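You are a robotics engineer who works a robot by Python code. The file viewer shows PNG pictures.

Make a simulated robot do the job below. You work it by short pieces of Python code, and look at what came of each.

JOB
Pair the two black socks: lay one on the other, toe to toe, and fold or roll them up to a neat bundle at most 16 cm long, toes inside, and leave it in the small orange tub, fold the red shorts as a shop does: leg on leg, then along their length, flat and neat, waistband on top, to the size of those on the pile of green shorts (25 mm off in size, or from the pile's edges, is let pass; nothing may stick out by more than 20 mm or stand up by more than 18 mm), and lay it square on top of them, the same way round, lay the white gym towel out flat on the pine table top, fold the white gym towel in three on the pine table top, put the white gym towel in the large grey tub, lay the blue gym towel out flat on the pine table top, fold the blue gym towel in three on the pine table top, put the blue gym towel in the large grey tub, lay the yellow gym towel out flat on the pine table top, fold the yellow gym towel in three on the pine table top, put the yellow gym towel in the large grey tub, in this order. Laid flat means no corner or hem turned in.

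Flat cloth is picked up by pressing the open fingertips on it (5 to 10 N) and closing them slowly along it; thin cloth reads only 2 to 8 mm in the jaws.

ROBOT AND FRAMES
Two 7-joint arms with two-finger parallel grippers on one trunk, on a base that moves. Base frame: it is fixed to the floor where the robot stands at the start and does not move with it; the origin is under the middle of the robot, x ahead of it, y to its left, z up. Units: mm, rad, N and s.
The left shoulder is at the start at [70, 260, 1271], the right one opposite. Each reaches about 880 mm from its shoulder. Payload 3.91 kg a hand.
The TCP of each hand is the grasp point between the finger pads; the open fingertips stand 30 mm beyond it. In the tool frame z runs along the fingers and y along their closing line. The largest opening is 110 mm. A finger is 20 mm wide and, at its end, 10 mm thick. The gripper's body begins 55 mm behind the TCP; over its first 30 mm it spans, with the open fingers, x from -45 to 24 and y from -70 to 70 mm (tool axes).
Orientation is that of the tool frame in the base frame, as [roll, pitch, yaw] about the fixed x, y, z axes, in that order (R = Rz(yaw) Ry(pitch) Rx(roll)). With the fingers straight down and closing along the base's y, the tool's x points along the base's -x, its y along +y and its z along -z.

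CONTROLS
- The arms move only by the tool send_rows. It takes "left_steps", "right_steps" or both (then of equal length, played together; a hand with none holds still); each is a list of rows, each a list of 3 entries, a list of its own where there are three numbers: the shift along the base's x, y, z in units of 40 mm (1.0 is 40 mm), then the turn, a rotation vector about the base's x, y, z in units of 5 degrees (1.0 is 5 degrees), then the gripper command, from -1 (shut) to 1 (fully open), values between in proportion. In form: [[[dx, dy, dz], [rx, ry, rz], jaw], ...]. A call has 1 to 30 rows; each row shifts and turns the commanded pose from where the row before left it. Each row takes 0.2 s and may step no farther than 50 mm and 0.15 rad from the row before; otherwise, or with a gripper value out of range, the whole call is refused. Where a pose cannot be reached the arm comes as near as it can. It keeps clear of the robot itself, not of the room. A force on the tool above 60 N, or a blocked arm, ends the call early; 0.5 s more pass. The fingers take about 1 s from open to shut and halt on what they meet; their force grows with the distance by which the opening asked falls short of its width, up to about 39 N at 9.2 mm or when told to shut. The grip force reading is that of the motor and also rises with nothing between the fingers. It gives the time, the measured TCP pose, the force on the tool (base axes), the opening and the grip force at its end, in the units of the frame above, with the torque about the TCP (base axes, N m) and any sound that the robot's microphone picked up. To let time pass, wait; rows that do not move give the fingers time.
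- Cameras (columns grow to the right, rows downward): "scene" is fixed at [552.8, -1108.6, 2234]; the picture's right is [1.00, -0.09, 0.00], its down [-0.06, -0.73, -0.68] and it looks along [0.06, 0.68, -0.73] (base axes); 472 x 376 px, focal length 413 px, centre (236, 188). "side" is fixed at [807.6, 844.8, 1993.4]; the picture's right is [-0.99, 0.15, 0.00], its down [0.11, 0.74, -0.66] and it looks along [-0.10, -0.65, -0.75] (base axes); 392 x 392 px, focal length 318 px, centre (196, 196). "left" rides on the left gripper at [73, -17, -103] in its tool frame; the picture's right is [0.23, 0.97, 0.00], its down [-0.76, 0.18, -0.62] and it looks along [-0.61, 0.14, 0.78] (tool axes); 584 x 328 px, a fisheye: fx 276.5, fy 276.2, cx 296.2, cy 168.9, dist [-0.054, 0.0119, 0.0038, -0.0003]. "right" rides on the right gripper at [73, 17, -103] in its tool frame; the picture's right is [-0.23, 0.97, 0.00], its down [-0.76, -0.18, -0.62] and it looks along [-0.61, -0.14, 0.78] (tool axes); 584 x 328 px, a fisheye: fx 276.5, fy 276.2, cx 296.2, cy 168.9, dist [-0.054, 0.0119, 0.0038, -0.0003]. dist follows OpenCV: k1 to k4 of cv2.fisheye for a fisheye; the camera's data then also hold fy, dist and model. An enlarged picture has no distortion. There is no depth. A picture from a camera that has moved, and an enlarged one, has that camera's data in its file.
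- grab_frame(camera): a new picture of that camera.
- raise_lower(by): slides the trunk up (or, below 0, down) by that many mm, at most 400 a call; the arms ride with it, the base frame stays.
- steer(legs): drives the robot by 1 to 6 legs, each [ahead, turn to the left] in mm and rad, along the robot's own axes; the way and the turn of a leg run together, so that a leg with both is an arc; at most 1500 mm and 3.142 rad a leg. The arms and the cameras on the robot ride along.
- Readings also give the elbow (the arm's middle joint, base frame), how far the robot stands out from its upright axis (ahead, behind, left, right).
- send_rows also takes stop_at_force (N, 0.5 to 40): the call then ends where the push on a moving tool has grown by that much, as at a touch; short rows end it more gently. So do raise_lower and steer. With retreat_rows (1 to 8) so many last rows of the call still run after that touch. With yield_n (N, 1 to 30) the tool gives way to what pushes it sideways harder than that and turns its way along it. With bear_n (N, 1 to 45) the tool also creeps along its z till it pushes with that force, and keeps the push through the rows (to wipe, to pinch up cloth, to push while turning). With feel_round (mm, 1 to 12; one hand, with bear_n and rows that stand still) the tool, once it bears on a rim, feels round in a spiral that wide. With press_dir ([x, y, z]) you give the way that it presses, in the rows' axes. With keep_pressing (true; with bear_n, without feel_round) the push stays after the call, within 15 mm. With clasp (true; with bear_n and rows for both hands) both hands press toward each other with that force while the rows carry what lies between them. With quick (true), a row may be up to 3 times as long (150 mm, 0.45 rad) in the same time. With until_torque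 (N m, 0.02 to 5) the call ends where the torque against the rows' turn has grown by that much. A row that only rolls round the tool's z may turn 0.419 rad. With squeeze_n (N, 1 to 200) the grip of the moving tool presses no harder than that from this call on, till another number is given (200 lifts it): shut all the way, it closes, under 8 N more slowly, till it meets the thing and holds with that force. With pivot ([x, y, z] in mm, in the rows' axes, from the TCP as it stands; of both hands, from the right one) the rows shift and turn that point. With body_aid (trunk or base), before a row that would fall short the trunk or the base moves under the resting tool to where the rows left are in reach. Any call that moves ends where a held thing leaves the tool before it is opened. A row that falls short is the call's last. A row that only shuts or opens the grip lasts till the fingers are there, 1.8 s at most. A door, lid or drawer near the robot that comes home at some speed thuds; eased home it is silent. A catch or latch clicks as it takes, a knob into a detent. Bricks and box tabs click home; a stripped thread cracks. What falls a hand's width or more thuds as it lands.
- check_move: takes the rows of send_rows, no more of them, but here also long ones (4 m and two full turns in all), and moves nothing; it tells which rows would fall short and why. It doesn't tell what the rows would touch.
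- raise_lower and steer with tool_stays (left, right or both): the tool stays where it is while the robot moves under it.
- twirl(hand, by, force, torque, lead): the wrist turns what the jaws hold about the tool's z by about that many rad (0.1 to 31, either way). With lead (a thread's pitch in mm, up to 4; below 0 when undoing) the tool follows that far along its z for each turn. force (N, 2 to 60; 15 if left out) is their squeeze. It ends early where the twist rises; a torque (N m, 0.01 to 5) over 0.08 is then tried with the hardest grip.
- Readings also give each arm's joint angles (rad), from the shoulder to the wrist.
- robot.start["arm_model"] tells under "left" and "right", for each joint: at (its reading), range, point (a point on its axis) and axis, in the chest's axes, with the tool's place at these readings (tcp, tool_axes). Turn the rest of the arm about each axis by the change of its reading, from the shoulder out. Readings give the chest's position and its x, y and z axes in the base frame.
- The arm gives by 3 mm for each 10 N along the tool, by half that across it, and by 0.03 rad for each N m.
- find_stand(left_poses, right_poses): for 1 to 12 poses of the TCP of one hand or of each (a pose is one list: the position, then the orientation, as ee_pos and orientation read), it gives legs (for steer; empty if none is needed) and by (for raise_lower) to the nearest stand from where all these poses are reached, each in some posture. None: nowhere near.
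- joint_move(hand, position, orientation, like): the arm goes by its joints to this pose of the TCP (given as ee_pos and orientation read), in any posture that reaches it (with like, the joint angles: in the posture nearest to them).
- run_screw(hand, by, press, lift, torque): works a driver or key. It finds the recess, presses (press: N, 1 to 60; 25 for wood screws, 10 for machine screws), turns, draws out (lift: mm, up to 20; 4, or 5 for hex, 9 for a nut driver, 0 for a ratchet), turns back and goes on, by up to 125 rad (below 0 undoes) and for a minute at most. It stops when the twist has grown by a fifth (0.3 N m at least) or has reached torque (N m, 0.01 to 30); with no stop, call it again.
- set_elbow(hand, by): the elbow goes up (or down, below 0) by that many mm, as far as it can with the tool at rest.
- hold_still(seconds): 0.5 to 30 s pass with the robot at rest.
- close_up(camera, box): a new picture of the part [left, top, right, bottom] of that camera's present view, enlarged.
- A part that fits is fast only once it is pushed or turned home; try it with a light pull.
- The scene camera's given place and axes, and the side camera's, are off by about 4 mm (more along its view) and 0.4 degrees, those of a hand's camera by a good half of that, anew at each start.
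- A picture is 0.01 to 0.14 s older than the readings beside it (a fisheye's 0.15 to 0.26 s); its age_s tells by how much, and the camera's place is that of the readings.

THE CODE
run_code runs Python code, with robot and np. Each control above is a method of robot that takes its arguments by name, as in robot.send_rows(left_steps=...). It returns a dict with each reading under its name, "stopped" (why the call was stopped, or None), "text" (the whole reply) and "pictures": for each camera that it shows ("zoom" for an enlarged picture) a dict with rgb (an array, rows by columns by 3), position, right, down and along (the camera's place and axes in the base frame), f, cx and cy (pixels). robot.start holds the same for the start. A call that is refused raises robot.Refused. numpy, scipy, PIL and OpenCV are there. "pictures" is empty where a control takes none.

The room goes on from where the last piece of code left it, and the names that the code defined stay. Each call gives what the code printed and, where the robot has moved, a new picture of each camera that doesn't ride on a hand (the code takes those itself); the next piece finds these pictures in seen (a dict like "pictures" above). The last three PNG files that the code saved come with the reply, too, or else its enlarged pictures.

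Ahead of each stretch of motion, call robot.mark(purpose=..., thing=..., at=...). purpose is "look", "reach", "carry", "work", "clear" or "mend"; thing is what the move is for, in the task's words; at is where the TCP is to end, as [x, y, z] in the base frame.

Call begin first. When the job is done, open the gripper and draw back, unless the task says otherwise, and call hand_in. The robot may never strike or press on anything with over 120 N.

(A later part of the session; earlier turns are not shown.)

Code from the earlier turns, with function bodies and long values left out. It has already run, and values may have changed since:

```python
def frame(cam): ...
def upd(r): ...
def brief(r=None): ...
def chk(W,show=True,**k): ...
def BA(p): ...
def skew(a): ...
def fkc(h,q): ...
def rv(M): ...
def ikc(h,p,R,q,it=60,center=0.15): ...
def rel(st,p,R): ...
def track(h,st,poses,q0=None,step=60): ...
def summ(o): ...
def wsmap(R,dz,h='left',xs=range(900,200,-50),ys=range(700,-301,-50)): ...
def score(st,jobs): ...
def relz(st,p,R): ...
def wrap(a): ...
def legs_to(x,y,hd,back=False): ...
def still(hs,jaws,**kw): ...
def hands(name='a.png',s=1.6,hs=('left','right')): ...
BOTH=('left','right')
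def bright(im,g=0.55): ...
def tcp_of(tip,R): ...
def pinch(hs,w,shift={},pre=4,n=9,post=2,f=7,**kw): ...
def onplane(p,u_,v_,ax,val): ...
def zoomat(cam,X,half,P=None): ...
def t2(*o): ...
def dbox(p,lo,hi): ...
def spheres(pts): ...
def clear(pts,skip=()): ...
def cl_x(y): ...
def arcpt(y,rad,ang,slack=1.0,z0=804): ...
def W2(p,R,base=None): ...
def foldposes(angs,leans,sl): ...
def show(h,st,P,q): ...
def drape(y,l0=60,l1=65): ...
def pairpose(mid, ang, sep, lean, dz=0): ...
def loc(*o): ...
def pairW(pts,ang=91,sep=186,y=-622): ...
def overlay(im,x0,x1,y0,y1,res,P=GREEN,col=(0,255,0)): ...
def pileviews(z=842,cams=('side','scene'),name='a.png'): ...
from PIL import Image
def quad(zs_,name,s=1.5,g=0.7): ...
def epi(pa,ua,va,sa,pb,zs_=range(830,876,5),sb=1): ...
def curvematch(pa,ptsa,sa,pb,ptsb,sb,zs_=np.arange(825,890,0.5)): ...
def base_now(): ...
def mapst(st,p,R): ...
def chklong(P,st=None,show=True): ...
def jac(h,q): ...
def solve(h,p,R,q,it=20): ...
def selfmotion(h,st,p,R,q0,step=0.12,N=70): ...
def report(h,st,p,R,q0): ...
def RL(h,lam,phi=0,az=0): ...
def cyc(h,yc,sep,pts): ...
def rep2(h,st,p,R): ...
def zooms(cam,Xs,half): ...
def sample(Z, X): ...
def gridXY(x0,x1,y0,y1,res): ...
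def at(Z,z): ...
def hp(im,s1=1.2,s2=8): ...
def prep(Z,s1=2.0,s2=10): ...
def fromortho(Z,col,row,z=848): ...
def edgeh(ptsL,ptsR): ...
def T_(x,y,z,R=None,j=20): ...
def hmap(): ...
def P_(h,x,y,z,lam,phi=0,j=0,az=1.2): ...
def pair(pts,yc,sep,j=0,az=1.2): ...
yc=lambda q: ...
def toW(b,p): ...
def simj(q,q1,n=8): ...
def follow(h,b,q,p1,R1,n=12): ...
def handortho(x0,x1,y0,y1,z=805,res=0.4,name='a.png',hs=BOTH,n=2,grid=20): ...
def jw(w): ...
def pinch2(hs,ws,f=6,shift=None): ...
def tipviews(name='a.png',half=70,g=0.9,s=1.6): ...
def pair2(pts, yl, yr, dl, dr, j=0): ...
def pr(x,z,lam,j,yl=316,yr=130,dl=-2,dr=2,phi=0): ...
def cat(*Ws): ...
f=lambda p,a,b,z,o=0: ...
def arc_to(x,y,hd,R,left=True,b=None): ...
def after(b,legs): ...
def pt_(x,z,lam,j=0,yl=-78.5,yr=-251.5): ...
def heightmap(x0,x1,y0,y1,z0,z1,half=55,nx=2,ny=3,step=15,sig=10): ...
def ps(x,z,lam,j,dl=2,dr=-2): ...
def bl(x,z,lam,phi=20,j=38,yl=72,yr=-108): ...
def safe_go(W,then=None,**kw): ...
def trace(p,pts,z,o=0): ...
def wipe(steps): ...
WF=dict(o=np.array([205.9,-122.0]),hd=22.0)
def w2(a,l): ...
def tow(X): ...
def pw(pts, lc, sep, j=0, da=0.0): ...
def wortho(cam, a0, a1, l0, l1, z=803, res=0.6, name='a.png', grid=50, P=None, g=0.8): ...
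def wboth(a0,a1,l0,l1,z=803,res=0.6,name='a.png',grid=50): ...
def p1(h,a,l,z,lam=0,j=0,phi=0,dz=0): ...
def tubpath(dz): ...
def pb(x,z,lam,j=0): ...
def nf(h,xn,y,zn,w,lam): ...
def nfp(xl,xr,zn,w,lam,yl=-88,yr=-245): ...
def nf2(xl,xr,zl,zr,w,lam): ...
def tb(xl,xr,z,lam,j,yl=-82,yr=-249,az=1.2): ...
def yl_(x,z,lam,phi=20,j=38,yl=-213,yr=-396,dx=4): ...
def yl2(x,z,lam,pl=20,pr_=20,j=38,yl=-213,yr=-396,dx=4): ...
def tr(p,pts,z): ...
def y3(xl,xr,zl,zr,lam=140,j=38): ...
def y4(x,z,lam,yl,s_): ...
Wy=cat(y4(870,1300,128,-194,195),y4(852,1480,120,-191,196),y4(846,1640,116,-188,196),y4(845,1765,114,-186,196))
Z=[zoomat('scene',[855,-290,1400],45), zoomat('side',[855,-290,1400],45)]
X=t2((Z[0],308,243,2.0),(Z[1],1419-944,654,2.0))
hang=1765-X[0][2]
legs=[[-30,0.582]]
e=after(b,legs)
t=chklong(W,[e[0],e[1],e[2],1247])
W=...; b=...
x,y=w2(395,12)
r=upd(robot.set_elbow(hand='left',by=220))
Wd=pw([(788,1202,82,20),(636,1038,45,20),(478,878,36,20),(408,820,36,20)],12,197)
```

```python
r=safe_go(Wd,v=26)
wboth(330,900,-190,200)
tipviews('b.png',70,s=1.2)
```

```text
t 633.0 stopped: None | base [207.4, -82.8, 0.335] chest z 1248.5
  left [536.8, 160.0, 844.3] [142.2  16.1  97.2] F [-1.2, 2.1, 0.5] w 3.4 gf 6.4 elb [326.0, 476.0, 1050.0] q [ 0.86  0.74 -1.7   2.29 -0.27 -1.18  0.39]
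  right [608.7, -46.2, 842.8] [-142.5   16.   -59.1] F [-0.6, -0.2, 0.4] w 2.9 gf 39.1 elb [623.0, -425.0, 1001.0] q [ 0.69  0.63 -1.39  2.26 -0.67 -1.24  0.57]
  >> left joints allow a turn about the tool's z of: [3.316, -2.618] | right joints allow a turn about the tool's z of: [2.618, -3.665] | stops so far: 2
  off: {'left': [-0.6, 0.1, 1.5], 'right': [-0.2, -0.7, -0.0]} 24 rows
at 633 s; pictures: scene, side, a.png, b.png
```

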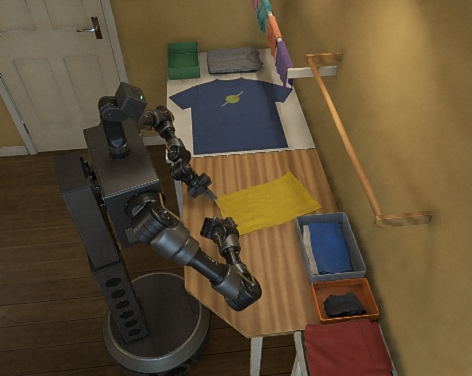

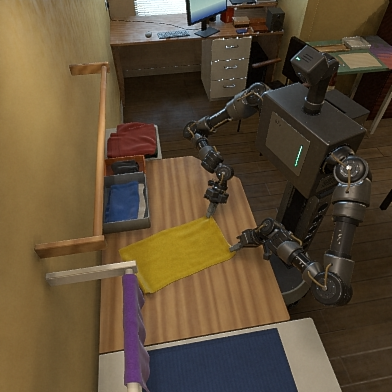

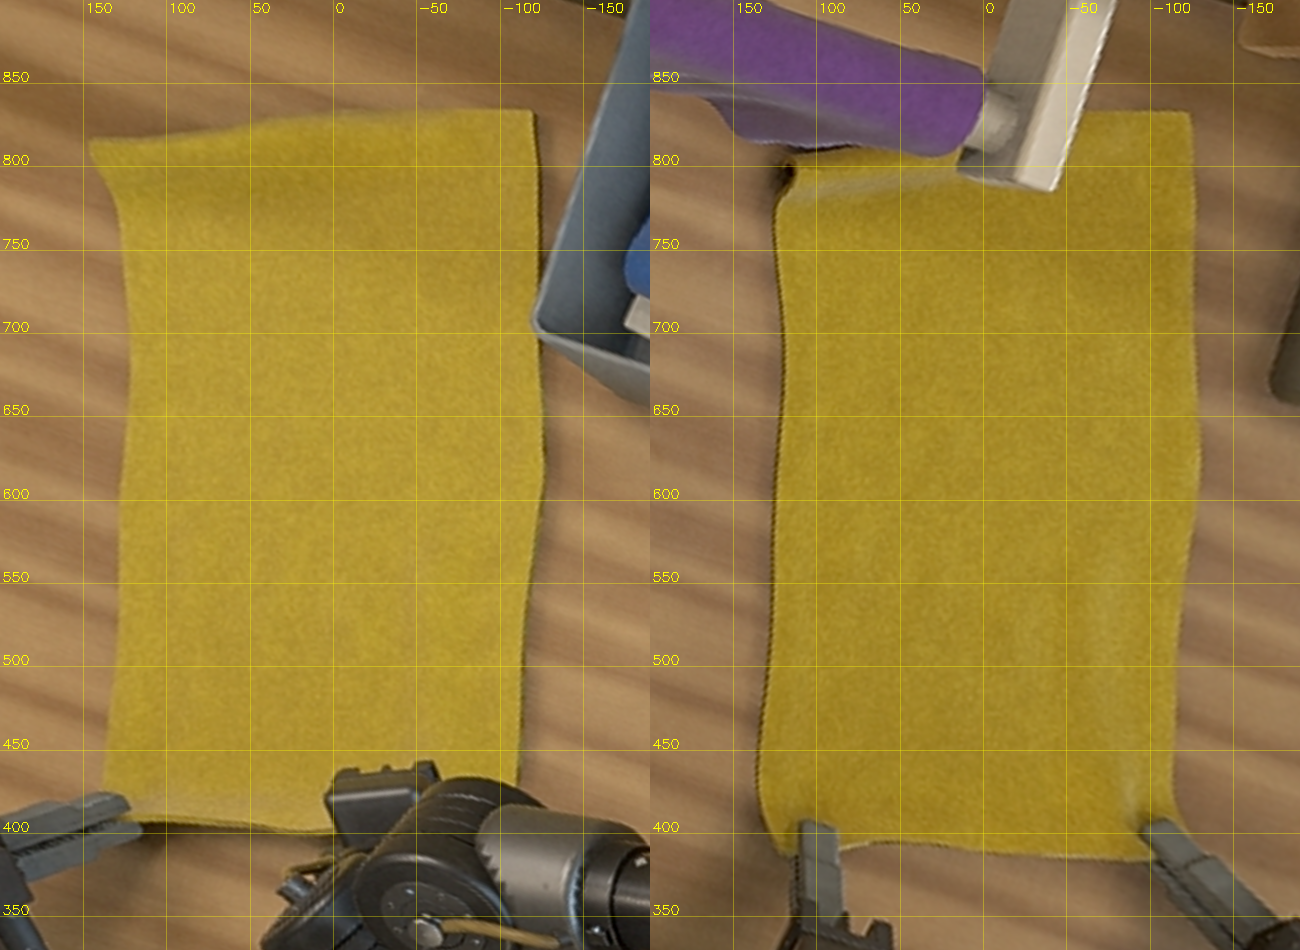

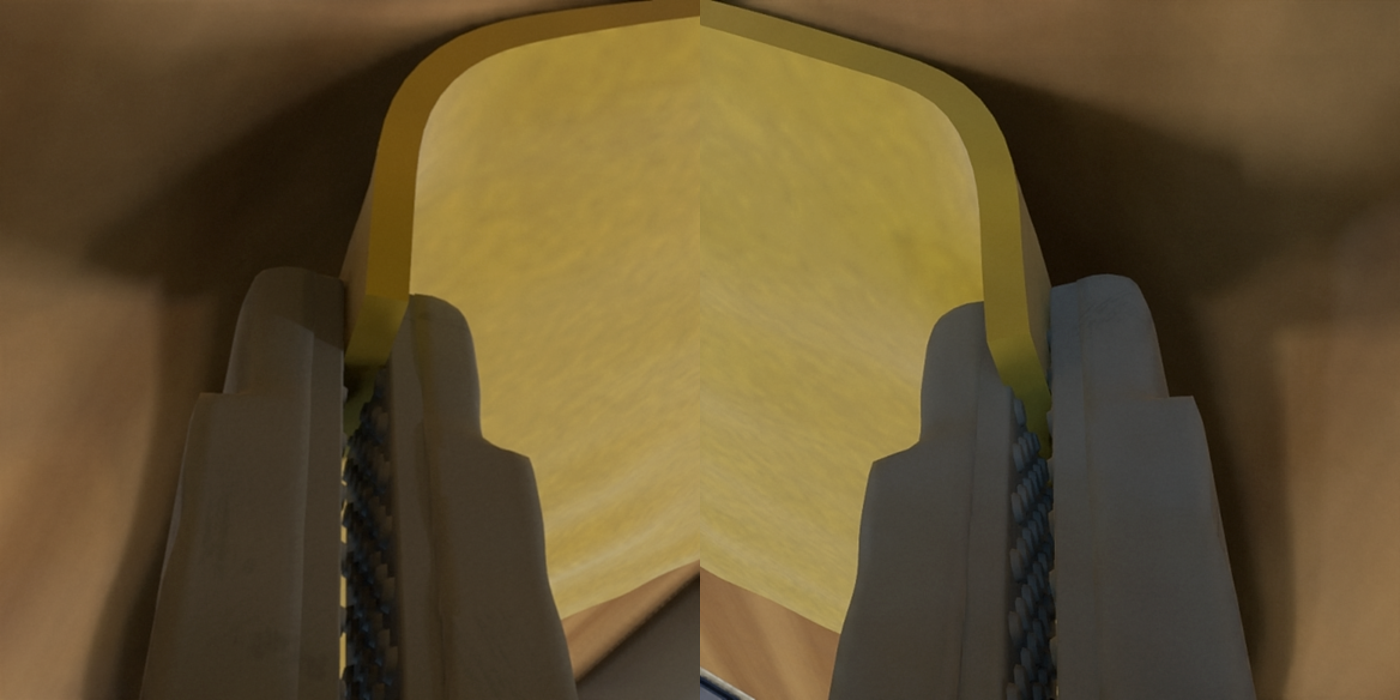

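```python
x,y=w2(805,120)
Z=[zoomat('side',[x,y,808],10), zoomat('scene',[x,y,808],14)]
quad(Z,'a.png',2.0,0.55)
chklong(pw([(390,820,30,18),(372,820,22,14),(342,822,12,8),(338,850,6,4),(378,875,0),(378,806,0),(340,968,0)],12,195))
```

```text
every row is in reach
at 633 s; pictures: scene, side, a.png
```

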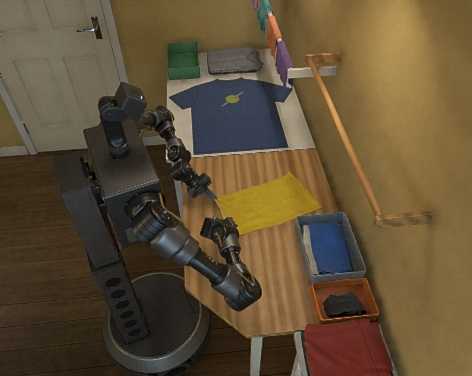

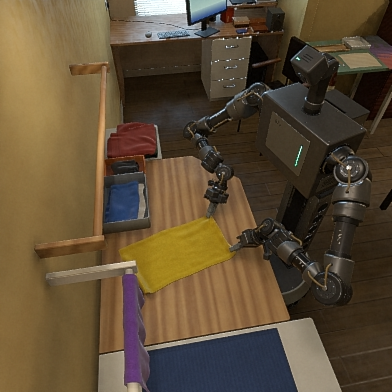

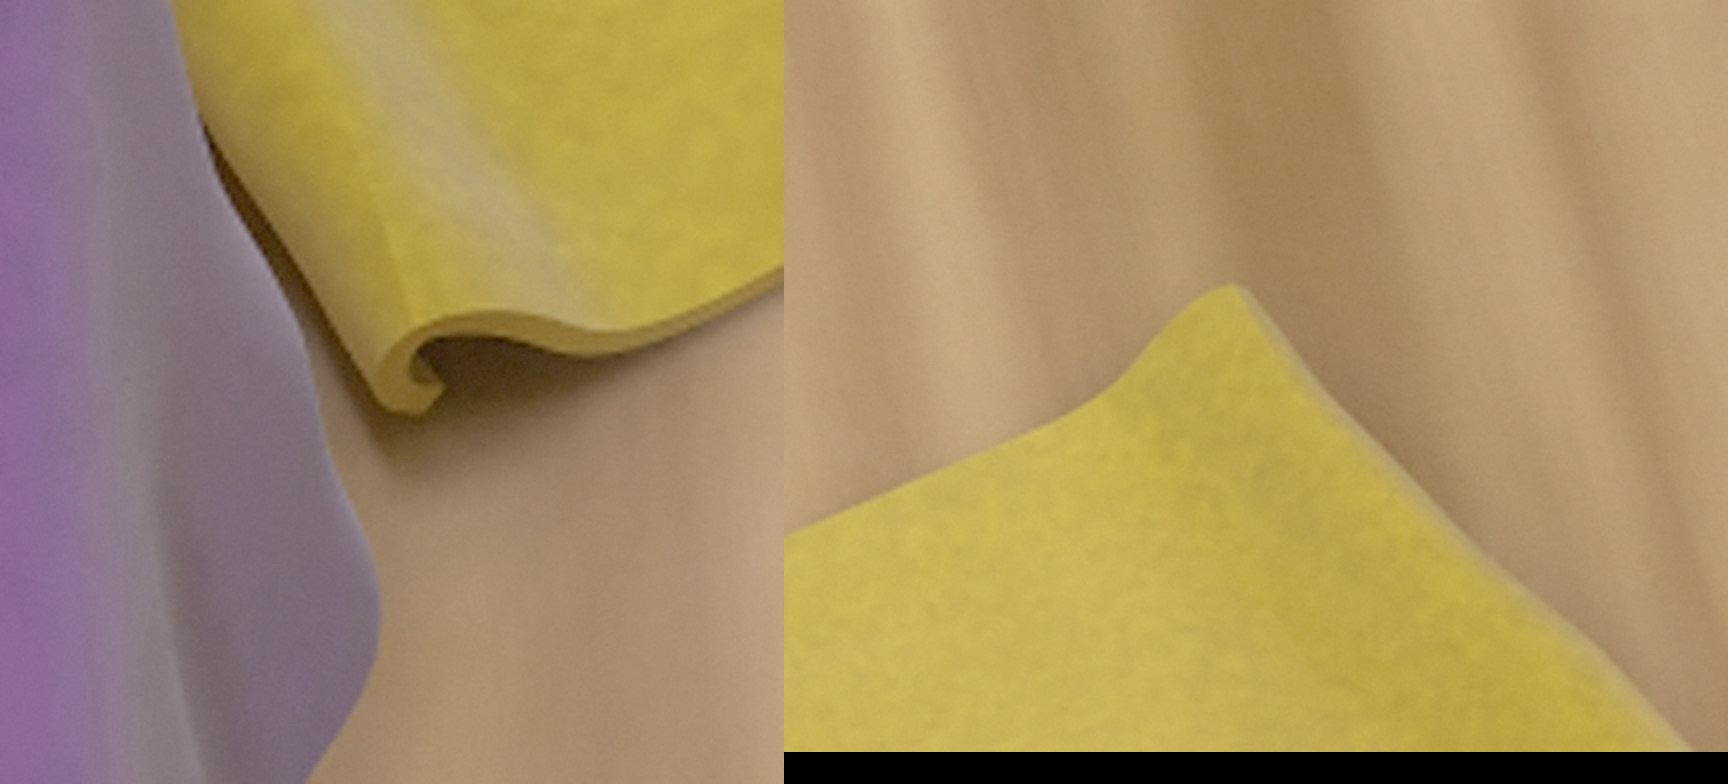

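```python
x,y=w2(362,12)
robot.mark(purpose="mend",thing="yellow gym towel",at=[float(x),float(y),847])
W=pw([(390,820,30,18),(374,820,23,15)],12,197)
r=safe_go(W,n=[2,3])
wboth(310,880,-190,200)
x,y=w2(785,120)
Z=[zoomat('side',[x,y,808],10), zoomat('scene',[x,y,808],14)]
quad(Z,'b.png',1.6,0.55)
```

```text
t 634.6 stopped: None | base [207.4, -82.8, 0.335] chest z 1248.1
  left [511.4, 147.5, 846.2] [156.5  13.5 103. ] F [-0.5, 1.8, 0.3] w 3.4 gf 6.1 elb [474.0, 411.0, 1145.0] q [ 1.32  0.4  -2.02  2.33 -1.12 -0.99  1.72]
  right [581.1, -53.1, 845.9] [-156.1   13.8  -64.7] F [-0.6, 0.0, 0.5] w 2.9 gf 39.1 elb [706.0, -288.0, 1095.0] q [ 1.16  0.33 -1.79  2.3  -1.45 -0.99  1.87]
  >> left joints allow a turn about the tool's z of: [4.712, -1.222] | right joints allow a turn about the tool's z of: [1.047, -4.887] | stops so far: 2
  off: {'left': [0.4, -0.6, -0.5], 'right': [0.2, -0.5, -0.8]} 5 rows
at 635 s; pictures: scene, side, a.png, b.png
```

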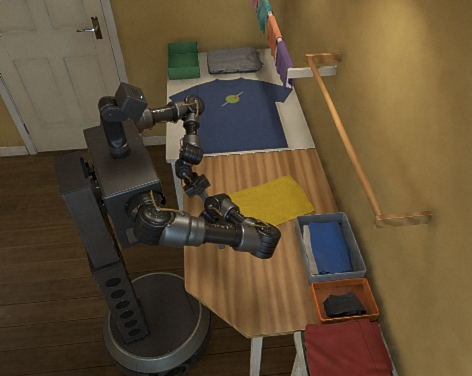

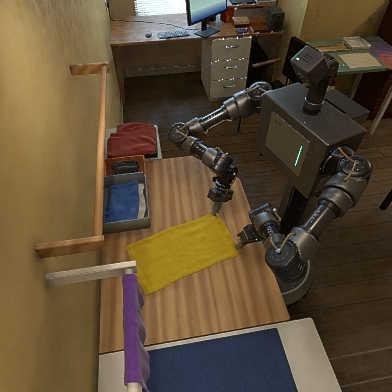

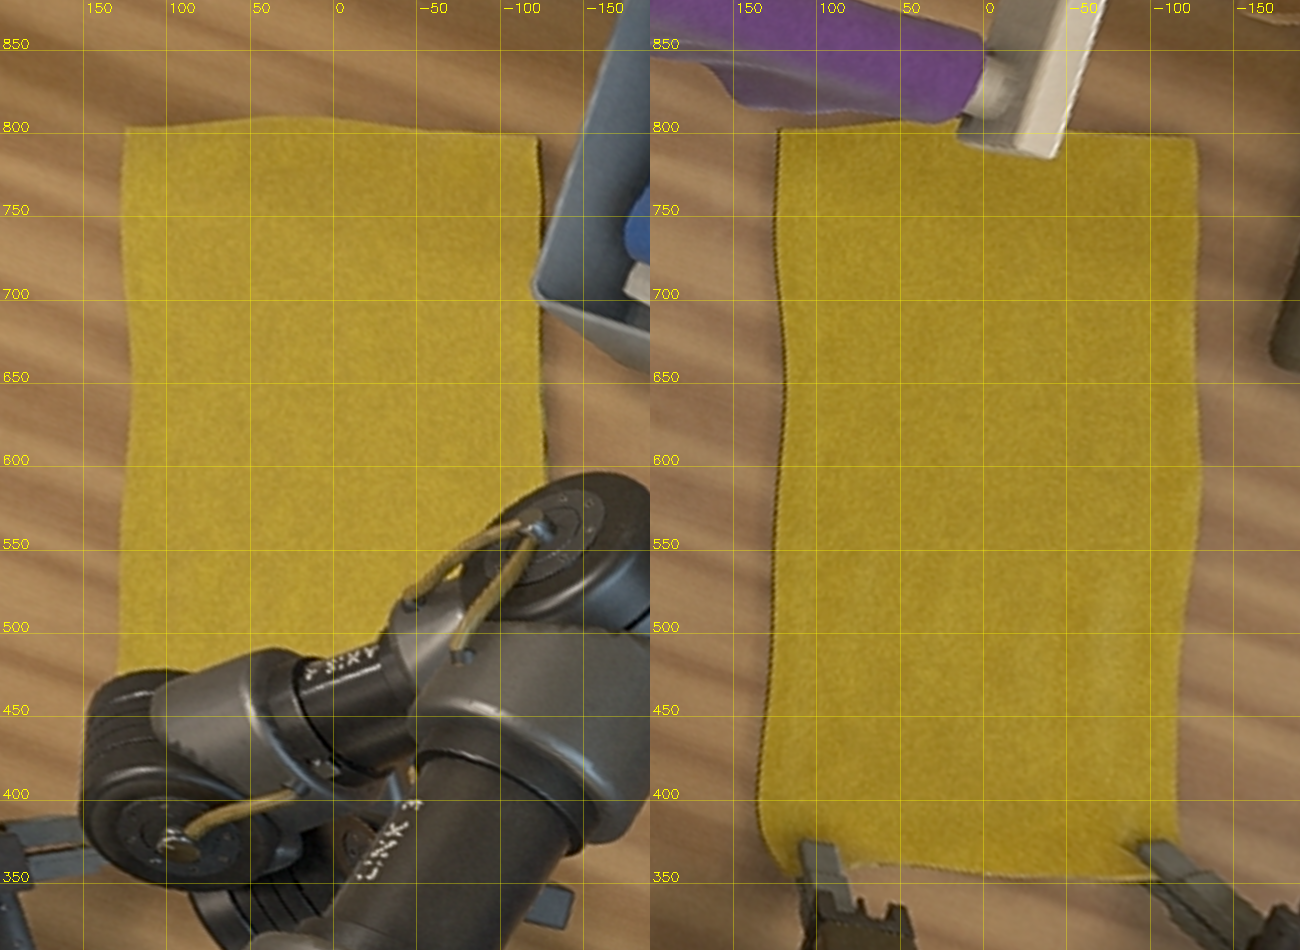

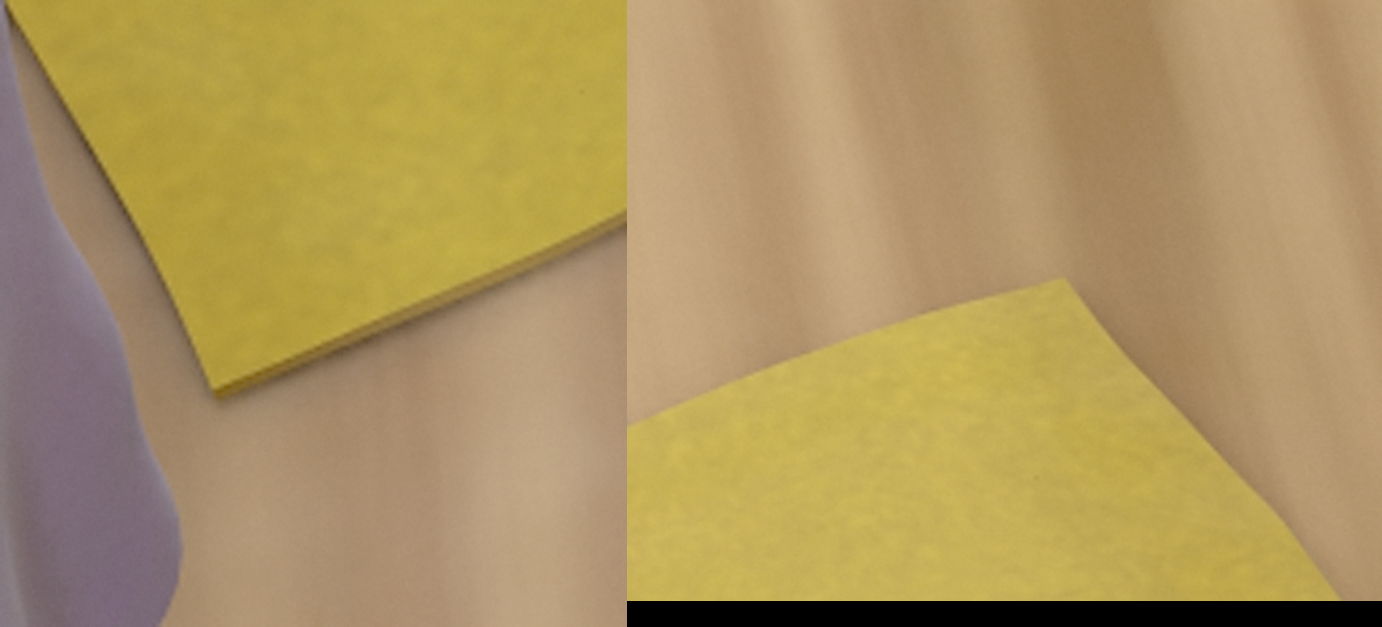

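```python
x,y=w2(380,12)
robot.mark(purpose="clear",thing="yellow gym towel",at=[float(x),float(y),905])
W=pw([(342,822,13,9,18),(338,850,6,4,28),(376,875,0,0,42)],12,195)
print(chk(W,show=False,v=[12,16,20],wr=0.11)['text'])
still(BOTH,[16],squeeze_n=200)
r=safe_go(W,v=[12,16,20],wr=0.11)
wboth(310,880,-190,200,name='b.png')
ims=[]
for h,l0,l1 in (('left',30,170),('right',-140,0)):
    ims.append(wortho(h,325,445,l0,l1,z=804,res=0.22,name=None,grid=10,P=frame(h),g=0.7))
Image.fromarray(np.hstack(ims)).save('a.png')
hands('c.png',1.4)
```

```text
every row is in reach
t 635.8 stopped: None | base [207.4, -82.8, 0.335] chest z 1248.2
  left [511.5, 147.7, 846.2] [156.5  13.5 103. ] F [-0.8, 1.5, 0.4] w 16.4 gf 0.0 elb [474.0, 410.0, 1146.0] q [ 1.32  0.39 -2.02  2.33 -1.12 -0.99  1.72]
  right [581.1, -52.4, 846.9] [-156.1   13.8  -64.7] F [-0.6, -0.2, 0.7] w 15.9 gf 0.0 elb [706.0, -288.0, 1095.0] q [ 1.16  0.33 -1.79  2.3  -1.45 -0.99  1.87]
  >> left joints allow a turn about the tool's z of: [4.712, -1.222] | right joints allow a turn about the tool's z of: [1.047, -4.887] | stops so far: 2
t 637.9 stopped: None | base [207.4, -82.8, 0.335] chest z 1251.1
  left [526.4, 144.1, 905.6] [-179.9    0.5  109.3] F [0.2, -0.3, 0.1] w 42.4 gf 0.0 elb [522.0, 364.0, 1258.0] q [ 1.62  0.23 -1.98  2.18 -1.2  -0.18  1.9 ]
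  right [591.2, -40.7, 905.7] [179.7   0.3 -70.9] F [-0.4, 0.1, 0.6] w 41.9 gf 0.1 elb [726.0, -210.0, 1263.0] q [ 1.64  0.15 -1.99  2.13 -1.18 -0.15  1.94]
  >> left joints allow a turn about the tool's z of: [4.887, -1.047] | right joints allow a turn about the tool's z of: [1.047, -4.887] | stops so far: 2
  off: {'left': [-0.1, -0.1, 0.6], 'right': [0.6, -0.8, 0.7]} 8 rows
at 638 s; pictures: scene, side, b.png, a.png, c.png
```

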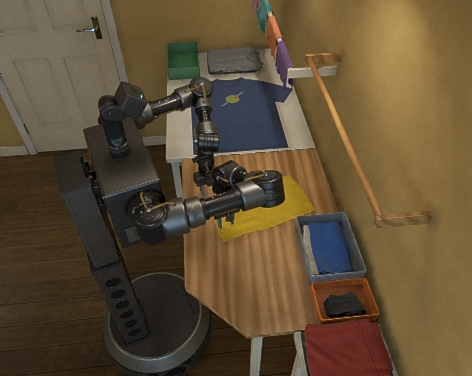

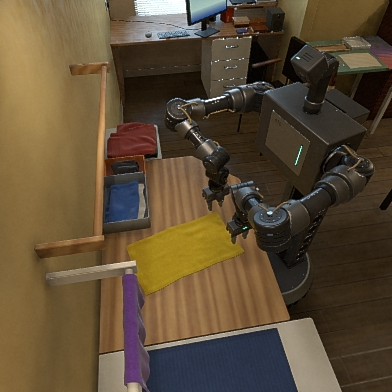

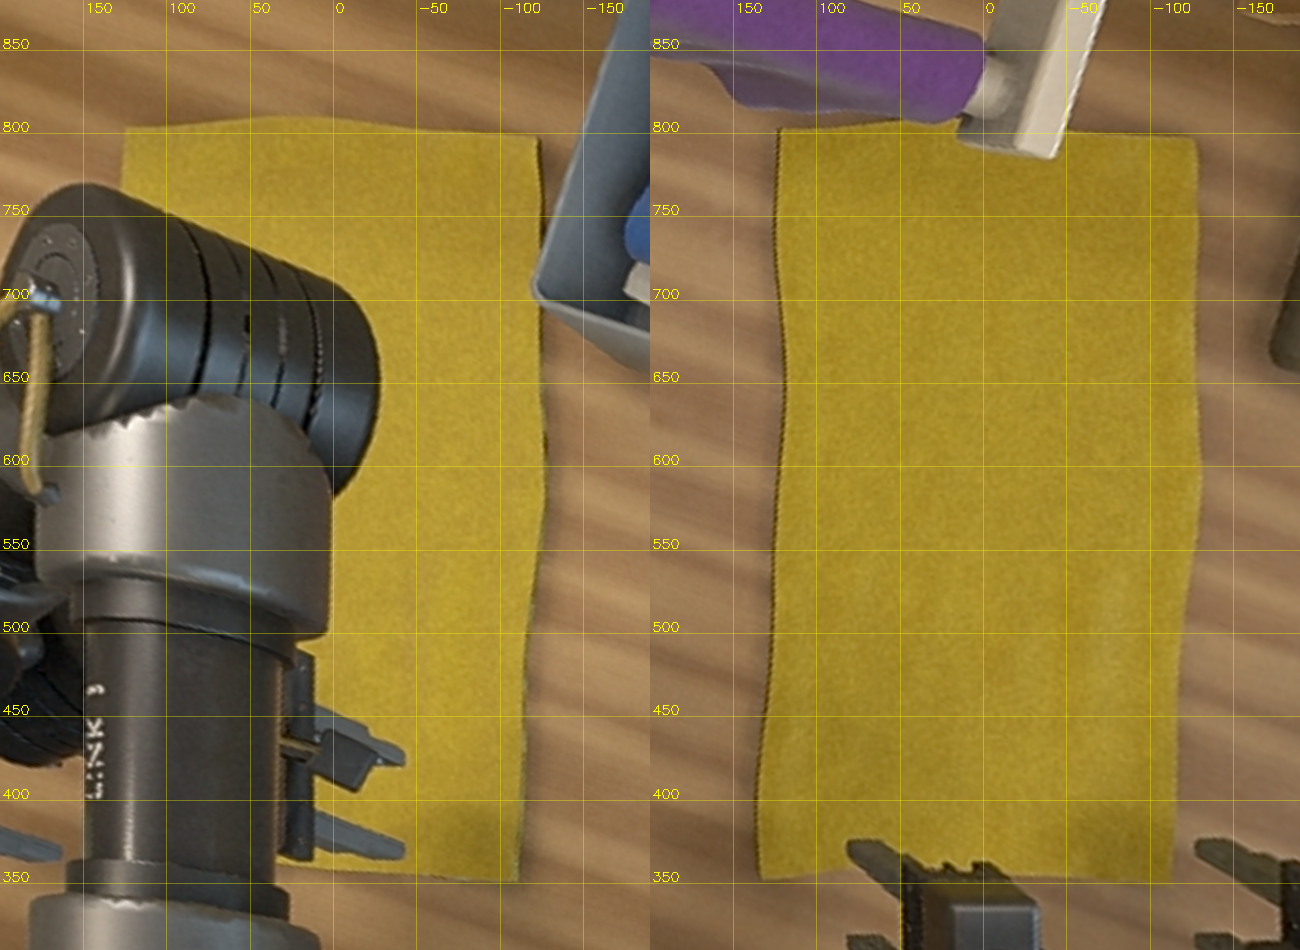

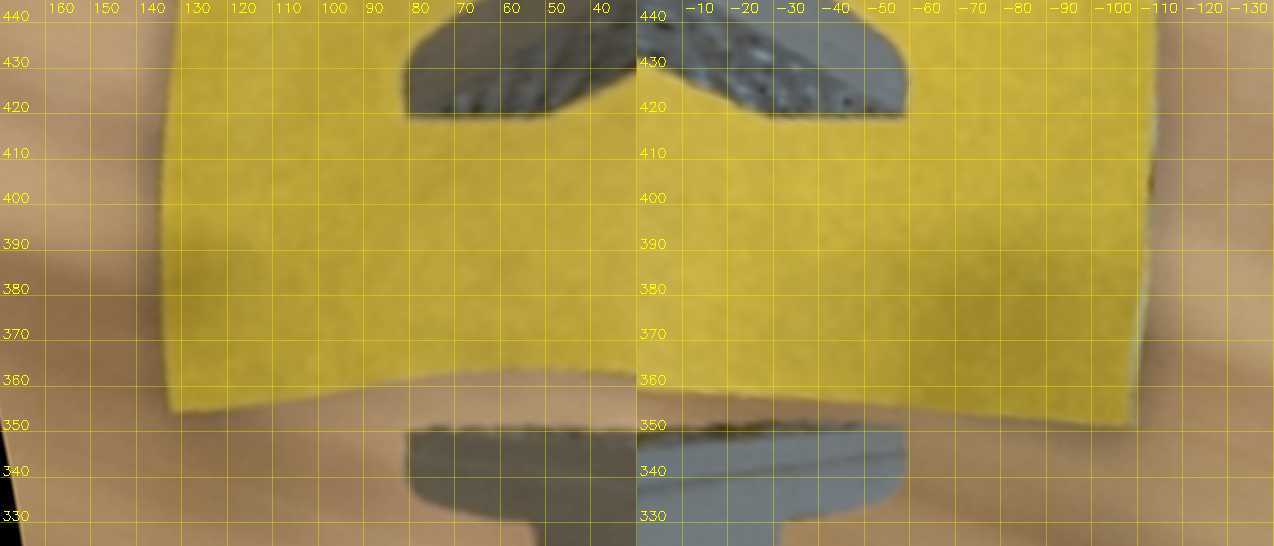

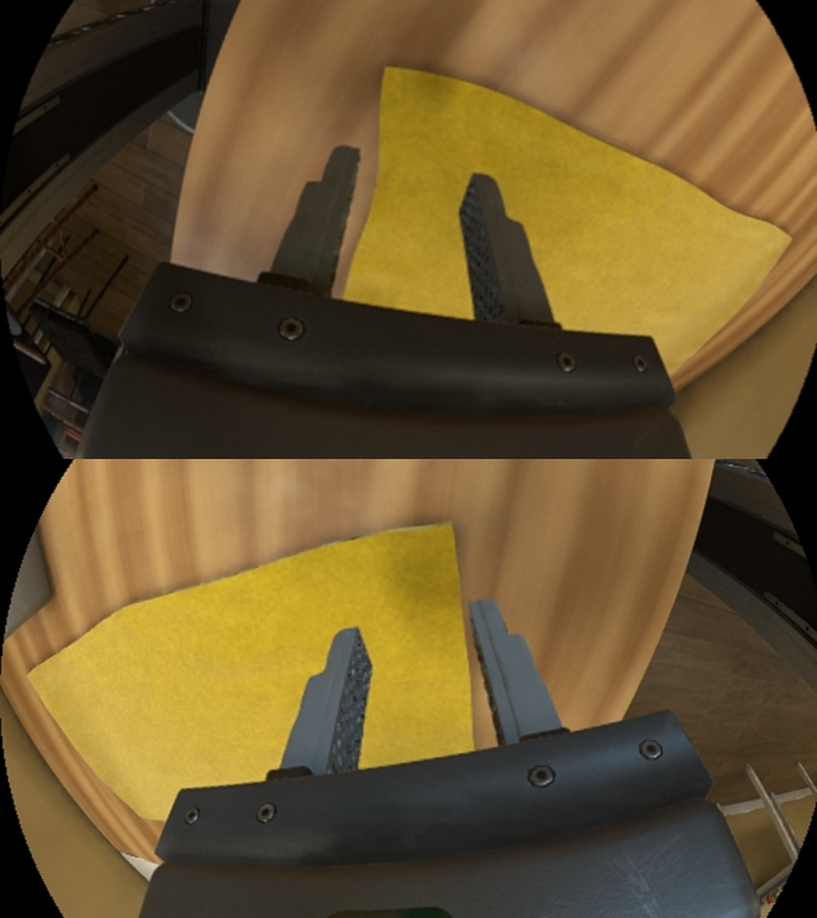

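```python
upd(robot.hold_still(seconds=1.0))
x,y=w2(382,11.5)
robot.mark(purpose="reach",thing="yellow gym towel",at=[float(x),float(y),836])
W=pw([(382,825,0,0,42),(382,806,0,0,42)],11.5,189,da=3.5)
r=safe_go(W,v=[26,10],quiet=True)
pinch2(BOTH,[42,42,42,34,26,18,0,0],f=7)
tipviews('a.png',70,s=1.4,g=0.7)
```

```text
t 644.5 stopped: None | base [207.4, -82.8, 0.335] chest z 1251.1
  left [535.4, 143.4, 833.7] [179.8  -0.5 108.5] F [1.7, 0.3, 5.2] w 4.4 gf 23.6 elb [523.0, 354.0, 1197.0] q [ 1.46  0.21 -2.05  2.   -1.16 -0.3   1.74]
  right [593.6, -35.8, 833.4] [-179.8    0.   -71.7] F [-0.7, -0.7, 10.2] w 4.4 gf 29.8 elb [721.0, -204.0, 1201.0] q [ 1.48  0.13 -2.06  1.96 -1.14 -0.28  1.82]
  >> left joints allow a turn about the tool's z of: [4.887, -1.222] | right joints allow a turn about the tool's z of: [1.222, -4.887] | stops so far: 2
at 644 s; pictures: scene, side, a.png
```

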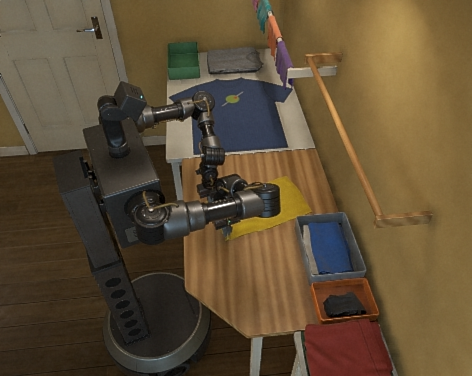

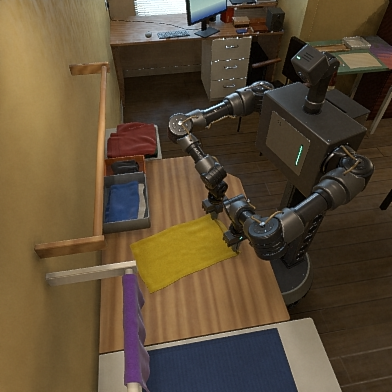

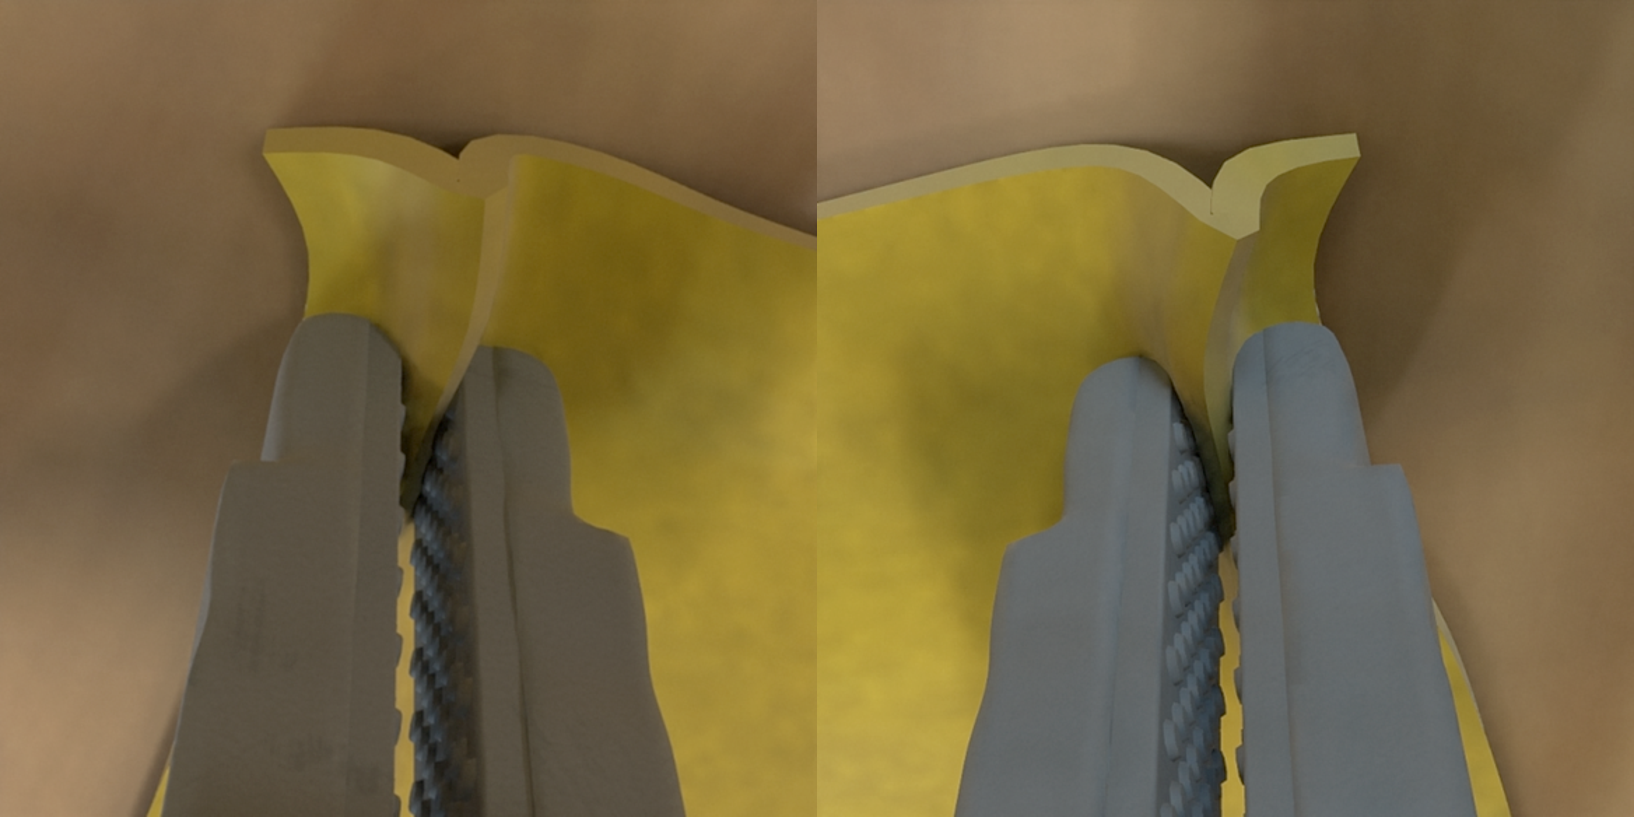

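```python
x,y=w2(352,6)
robot.mark(purpose="work",thing="yellow gym towel",at=[float(x),float(y),998])
W=cat(pw([(377,835,0)],10,189,da=3.5),pw([(362,905,0),(352,970,0)],5,190,da=3))
r=safe_go(W,v=[14,22,20])
wboth(280,800,-190,200,name='b.png',res=0.55)
```

```text
t 647.1 stopped: None | base [207.4, -82.8, 0.335] chest z 1248.8
  left [507.6, 128.3, 997.5] [-180.    0.  108.] F [0.1, -0.5, 0.0] w 4.2 gf 23.5 elb [516.0, 347.0, 1349.0] q [ 1.86  0.2  -1.88  2.35 -1.2   0.04  2.09]
  right [567.9, -52.4, 998.0] [179.6  -0.2 -71.7] F [-0.5, 0.5, 0.6] w 4.4 gf 30.2 elb [712.0, -215.0, 1355.0] q [ 1.88  0.15 -1.89  2.33 -1.17  0.05  2.15]
  >> left joints allow a turn about the tool's z of: [5.061, -0.873] | right joints allow a turn about the tool's z of: [0.698, -5.061] | stops so far: 2
  off: {'left': [-0.8, 0.4, -2.5], 'right': [-0.1, 0.2, -2.0]} 11 rows
at 648 s; pictures: scene, side, b.png
```

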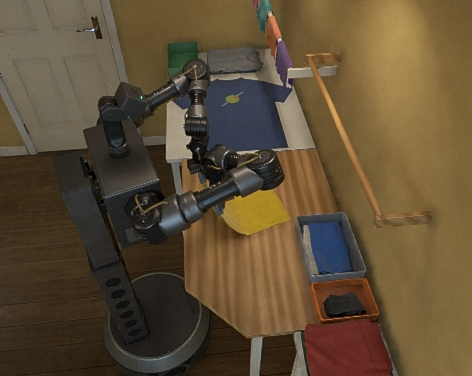

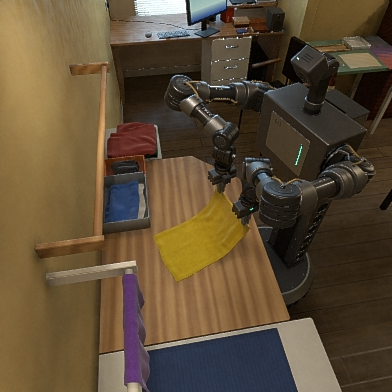

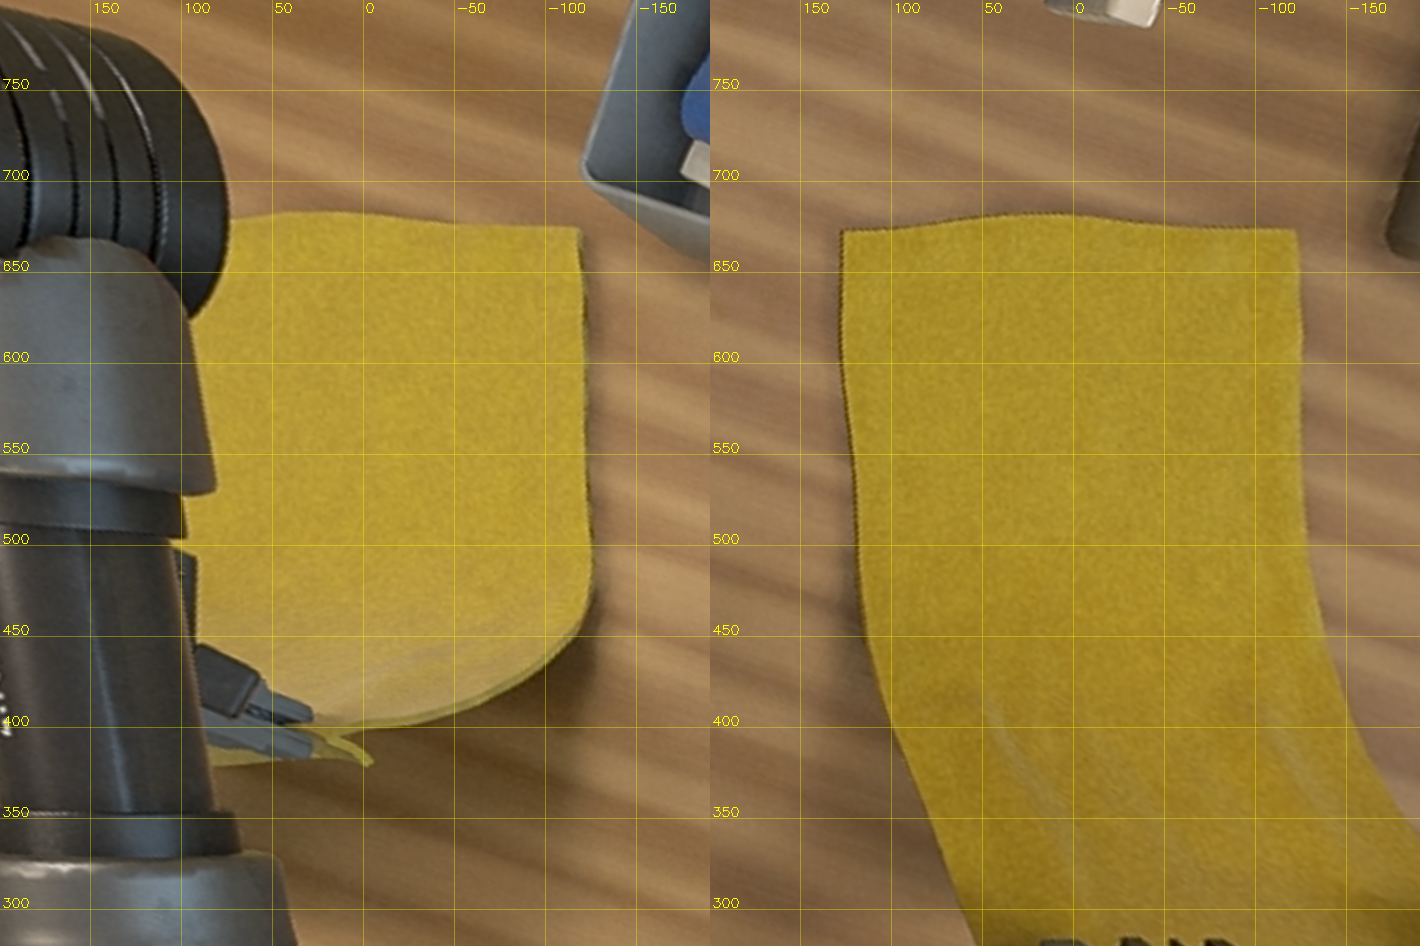

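```python
x,y=w2(460,-3)
robot.mark(purpose="work",thing="yellow gym towel",at=[float(x),float(y),853])
W=cat(pw([(365,930,0)],1,190,da=1),pw([(400,889,-3),(436,849,-8),(456,824,-10)],-3,190,da=-1))
r=safe_go(W,v=[16,20,18,11])
wboth(320,720,-170,160,z=808,res=0.45,name='b.png')
tipviews('a.png',80,s=1.4,g=0.7)
```

```text
t 650.9 stopped: None | base [207.4, -82.8, 0.335] chest z 1246.5
  left [612.4, 155.8, 853.1] [-1.699e+02  1.000e-01  1.095e+02] F [0.0, -0.6, 0.4] w 3.9 gf 39.0 elb [534.0, 339.0, 1229.0] q [ 1.56  0.16 -2.06  1.62 -1.09  0.14  1.46]
  right [675.9, -23.9, 853.0] [ 1.705e+02  1.000e-01 -7.050e+01] F [-0.7, 0.3, 0.6] w 4.4 gf 29.3 elb [727.0, -215.0, 1233.0] q [ 1.57  0.16 -2.09  1.64 -1.07  0.14  1.46]
  >> left joints allow a turn about the tool's z of: [4.712, -1.571] | right joints allow a turn about the tool's z of: [1.571, -4.538] | stops so far: 2
  off: {'left': [0.2, 0.2, -0.4], 'right': [0.2, -0.4, -0.5]} 13 rows
at 651 s; pictures: scene, side, b.png, a.png
```

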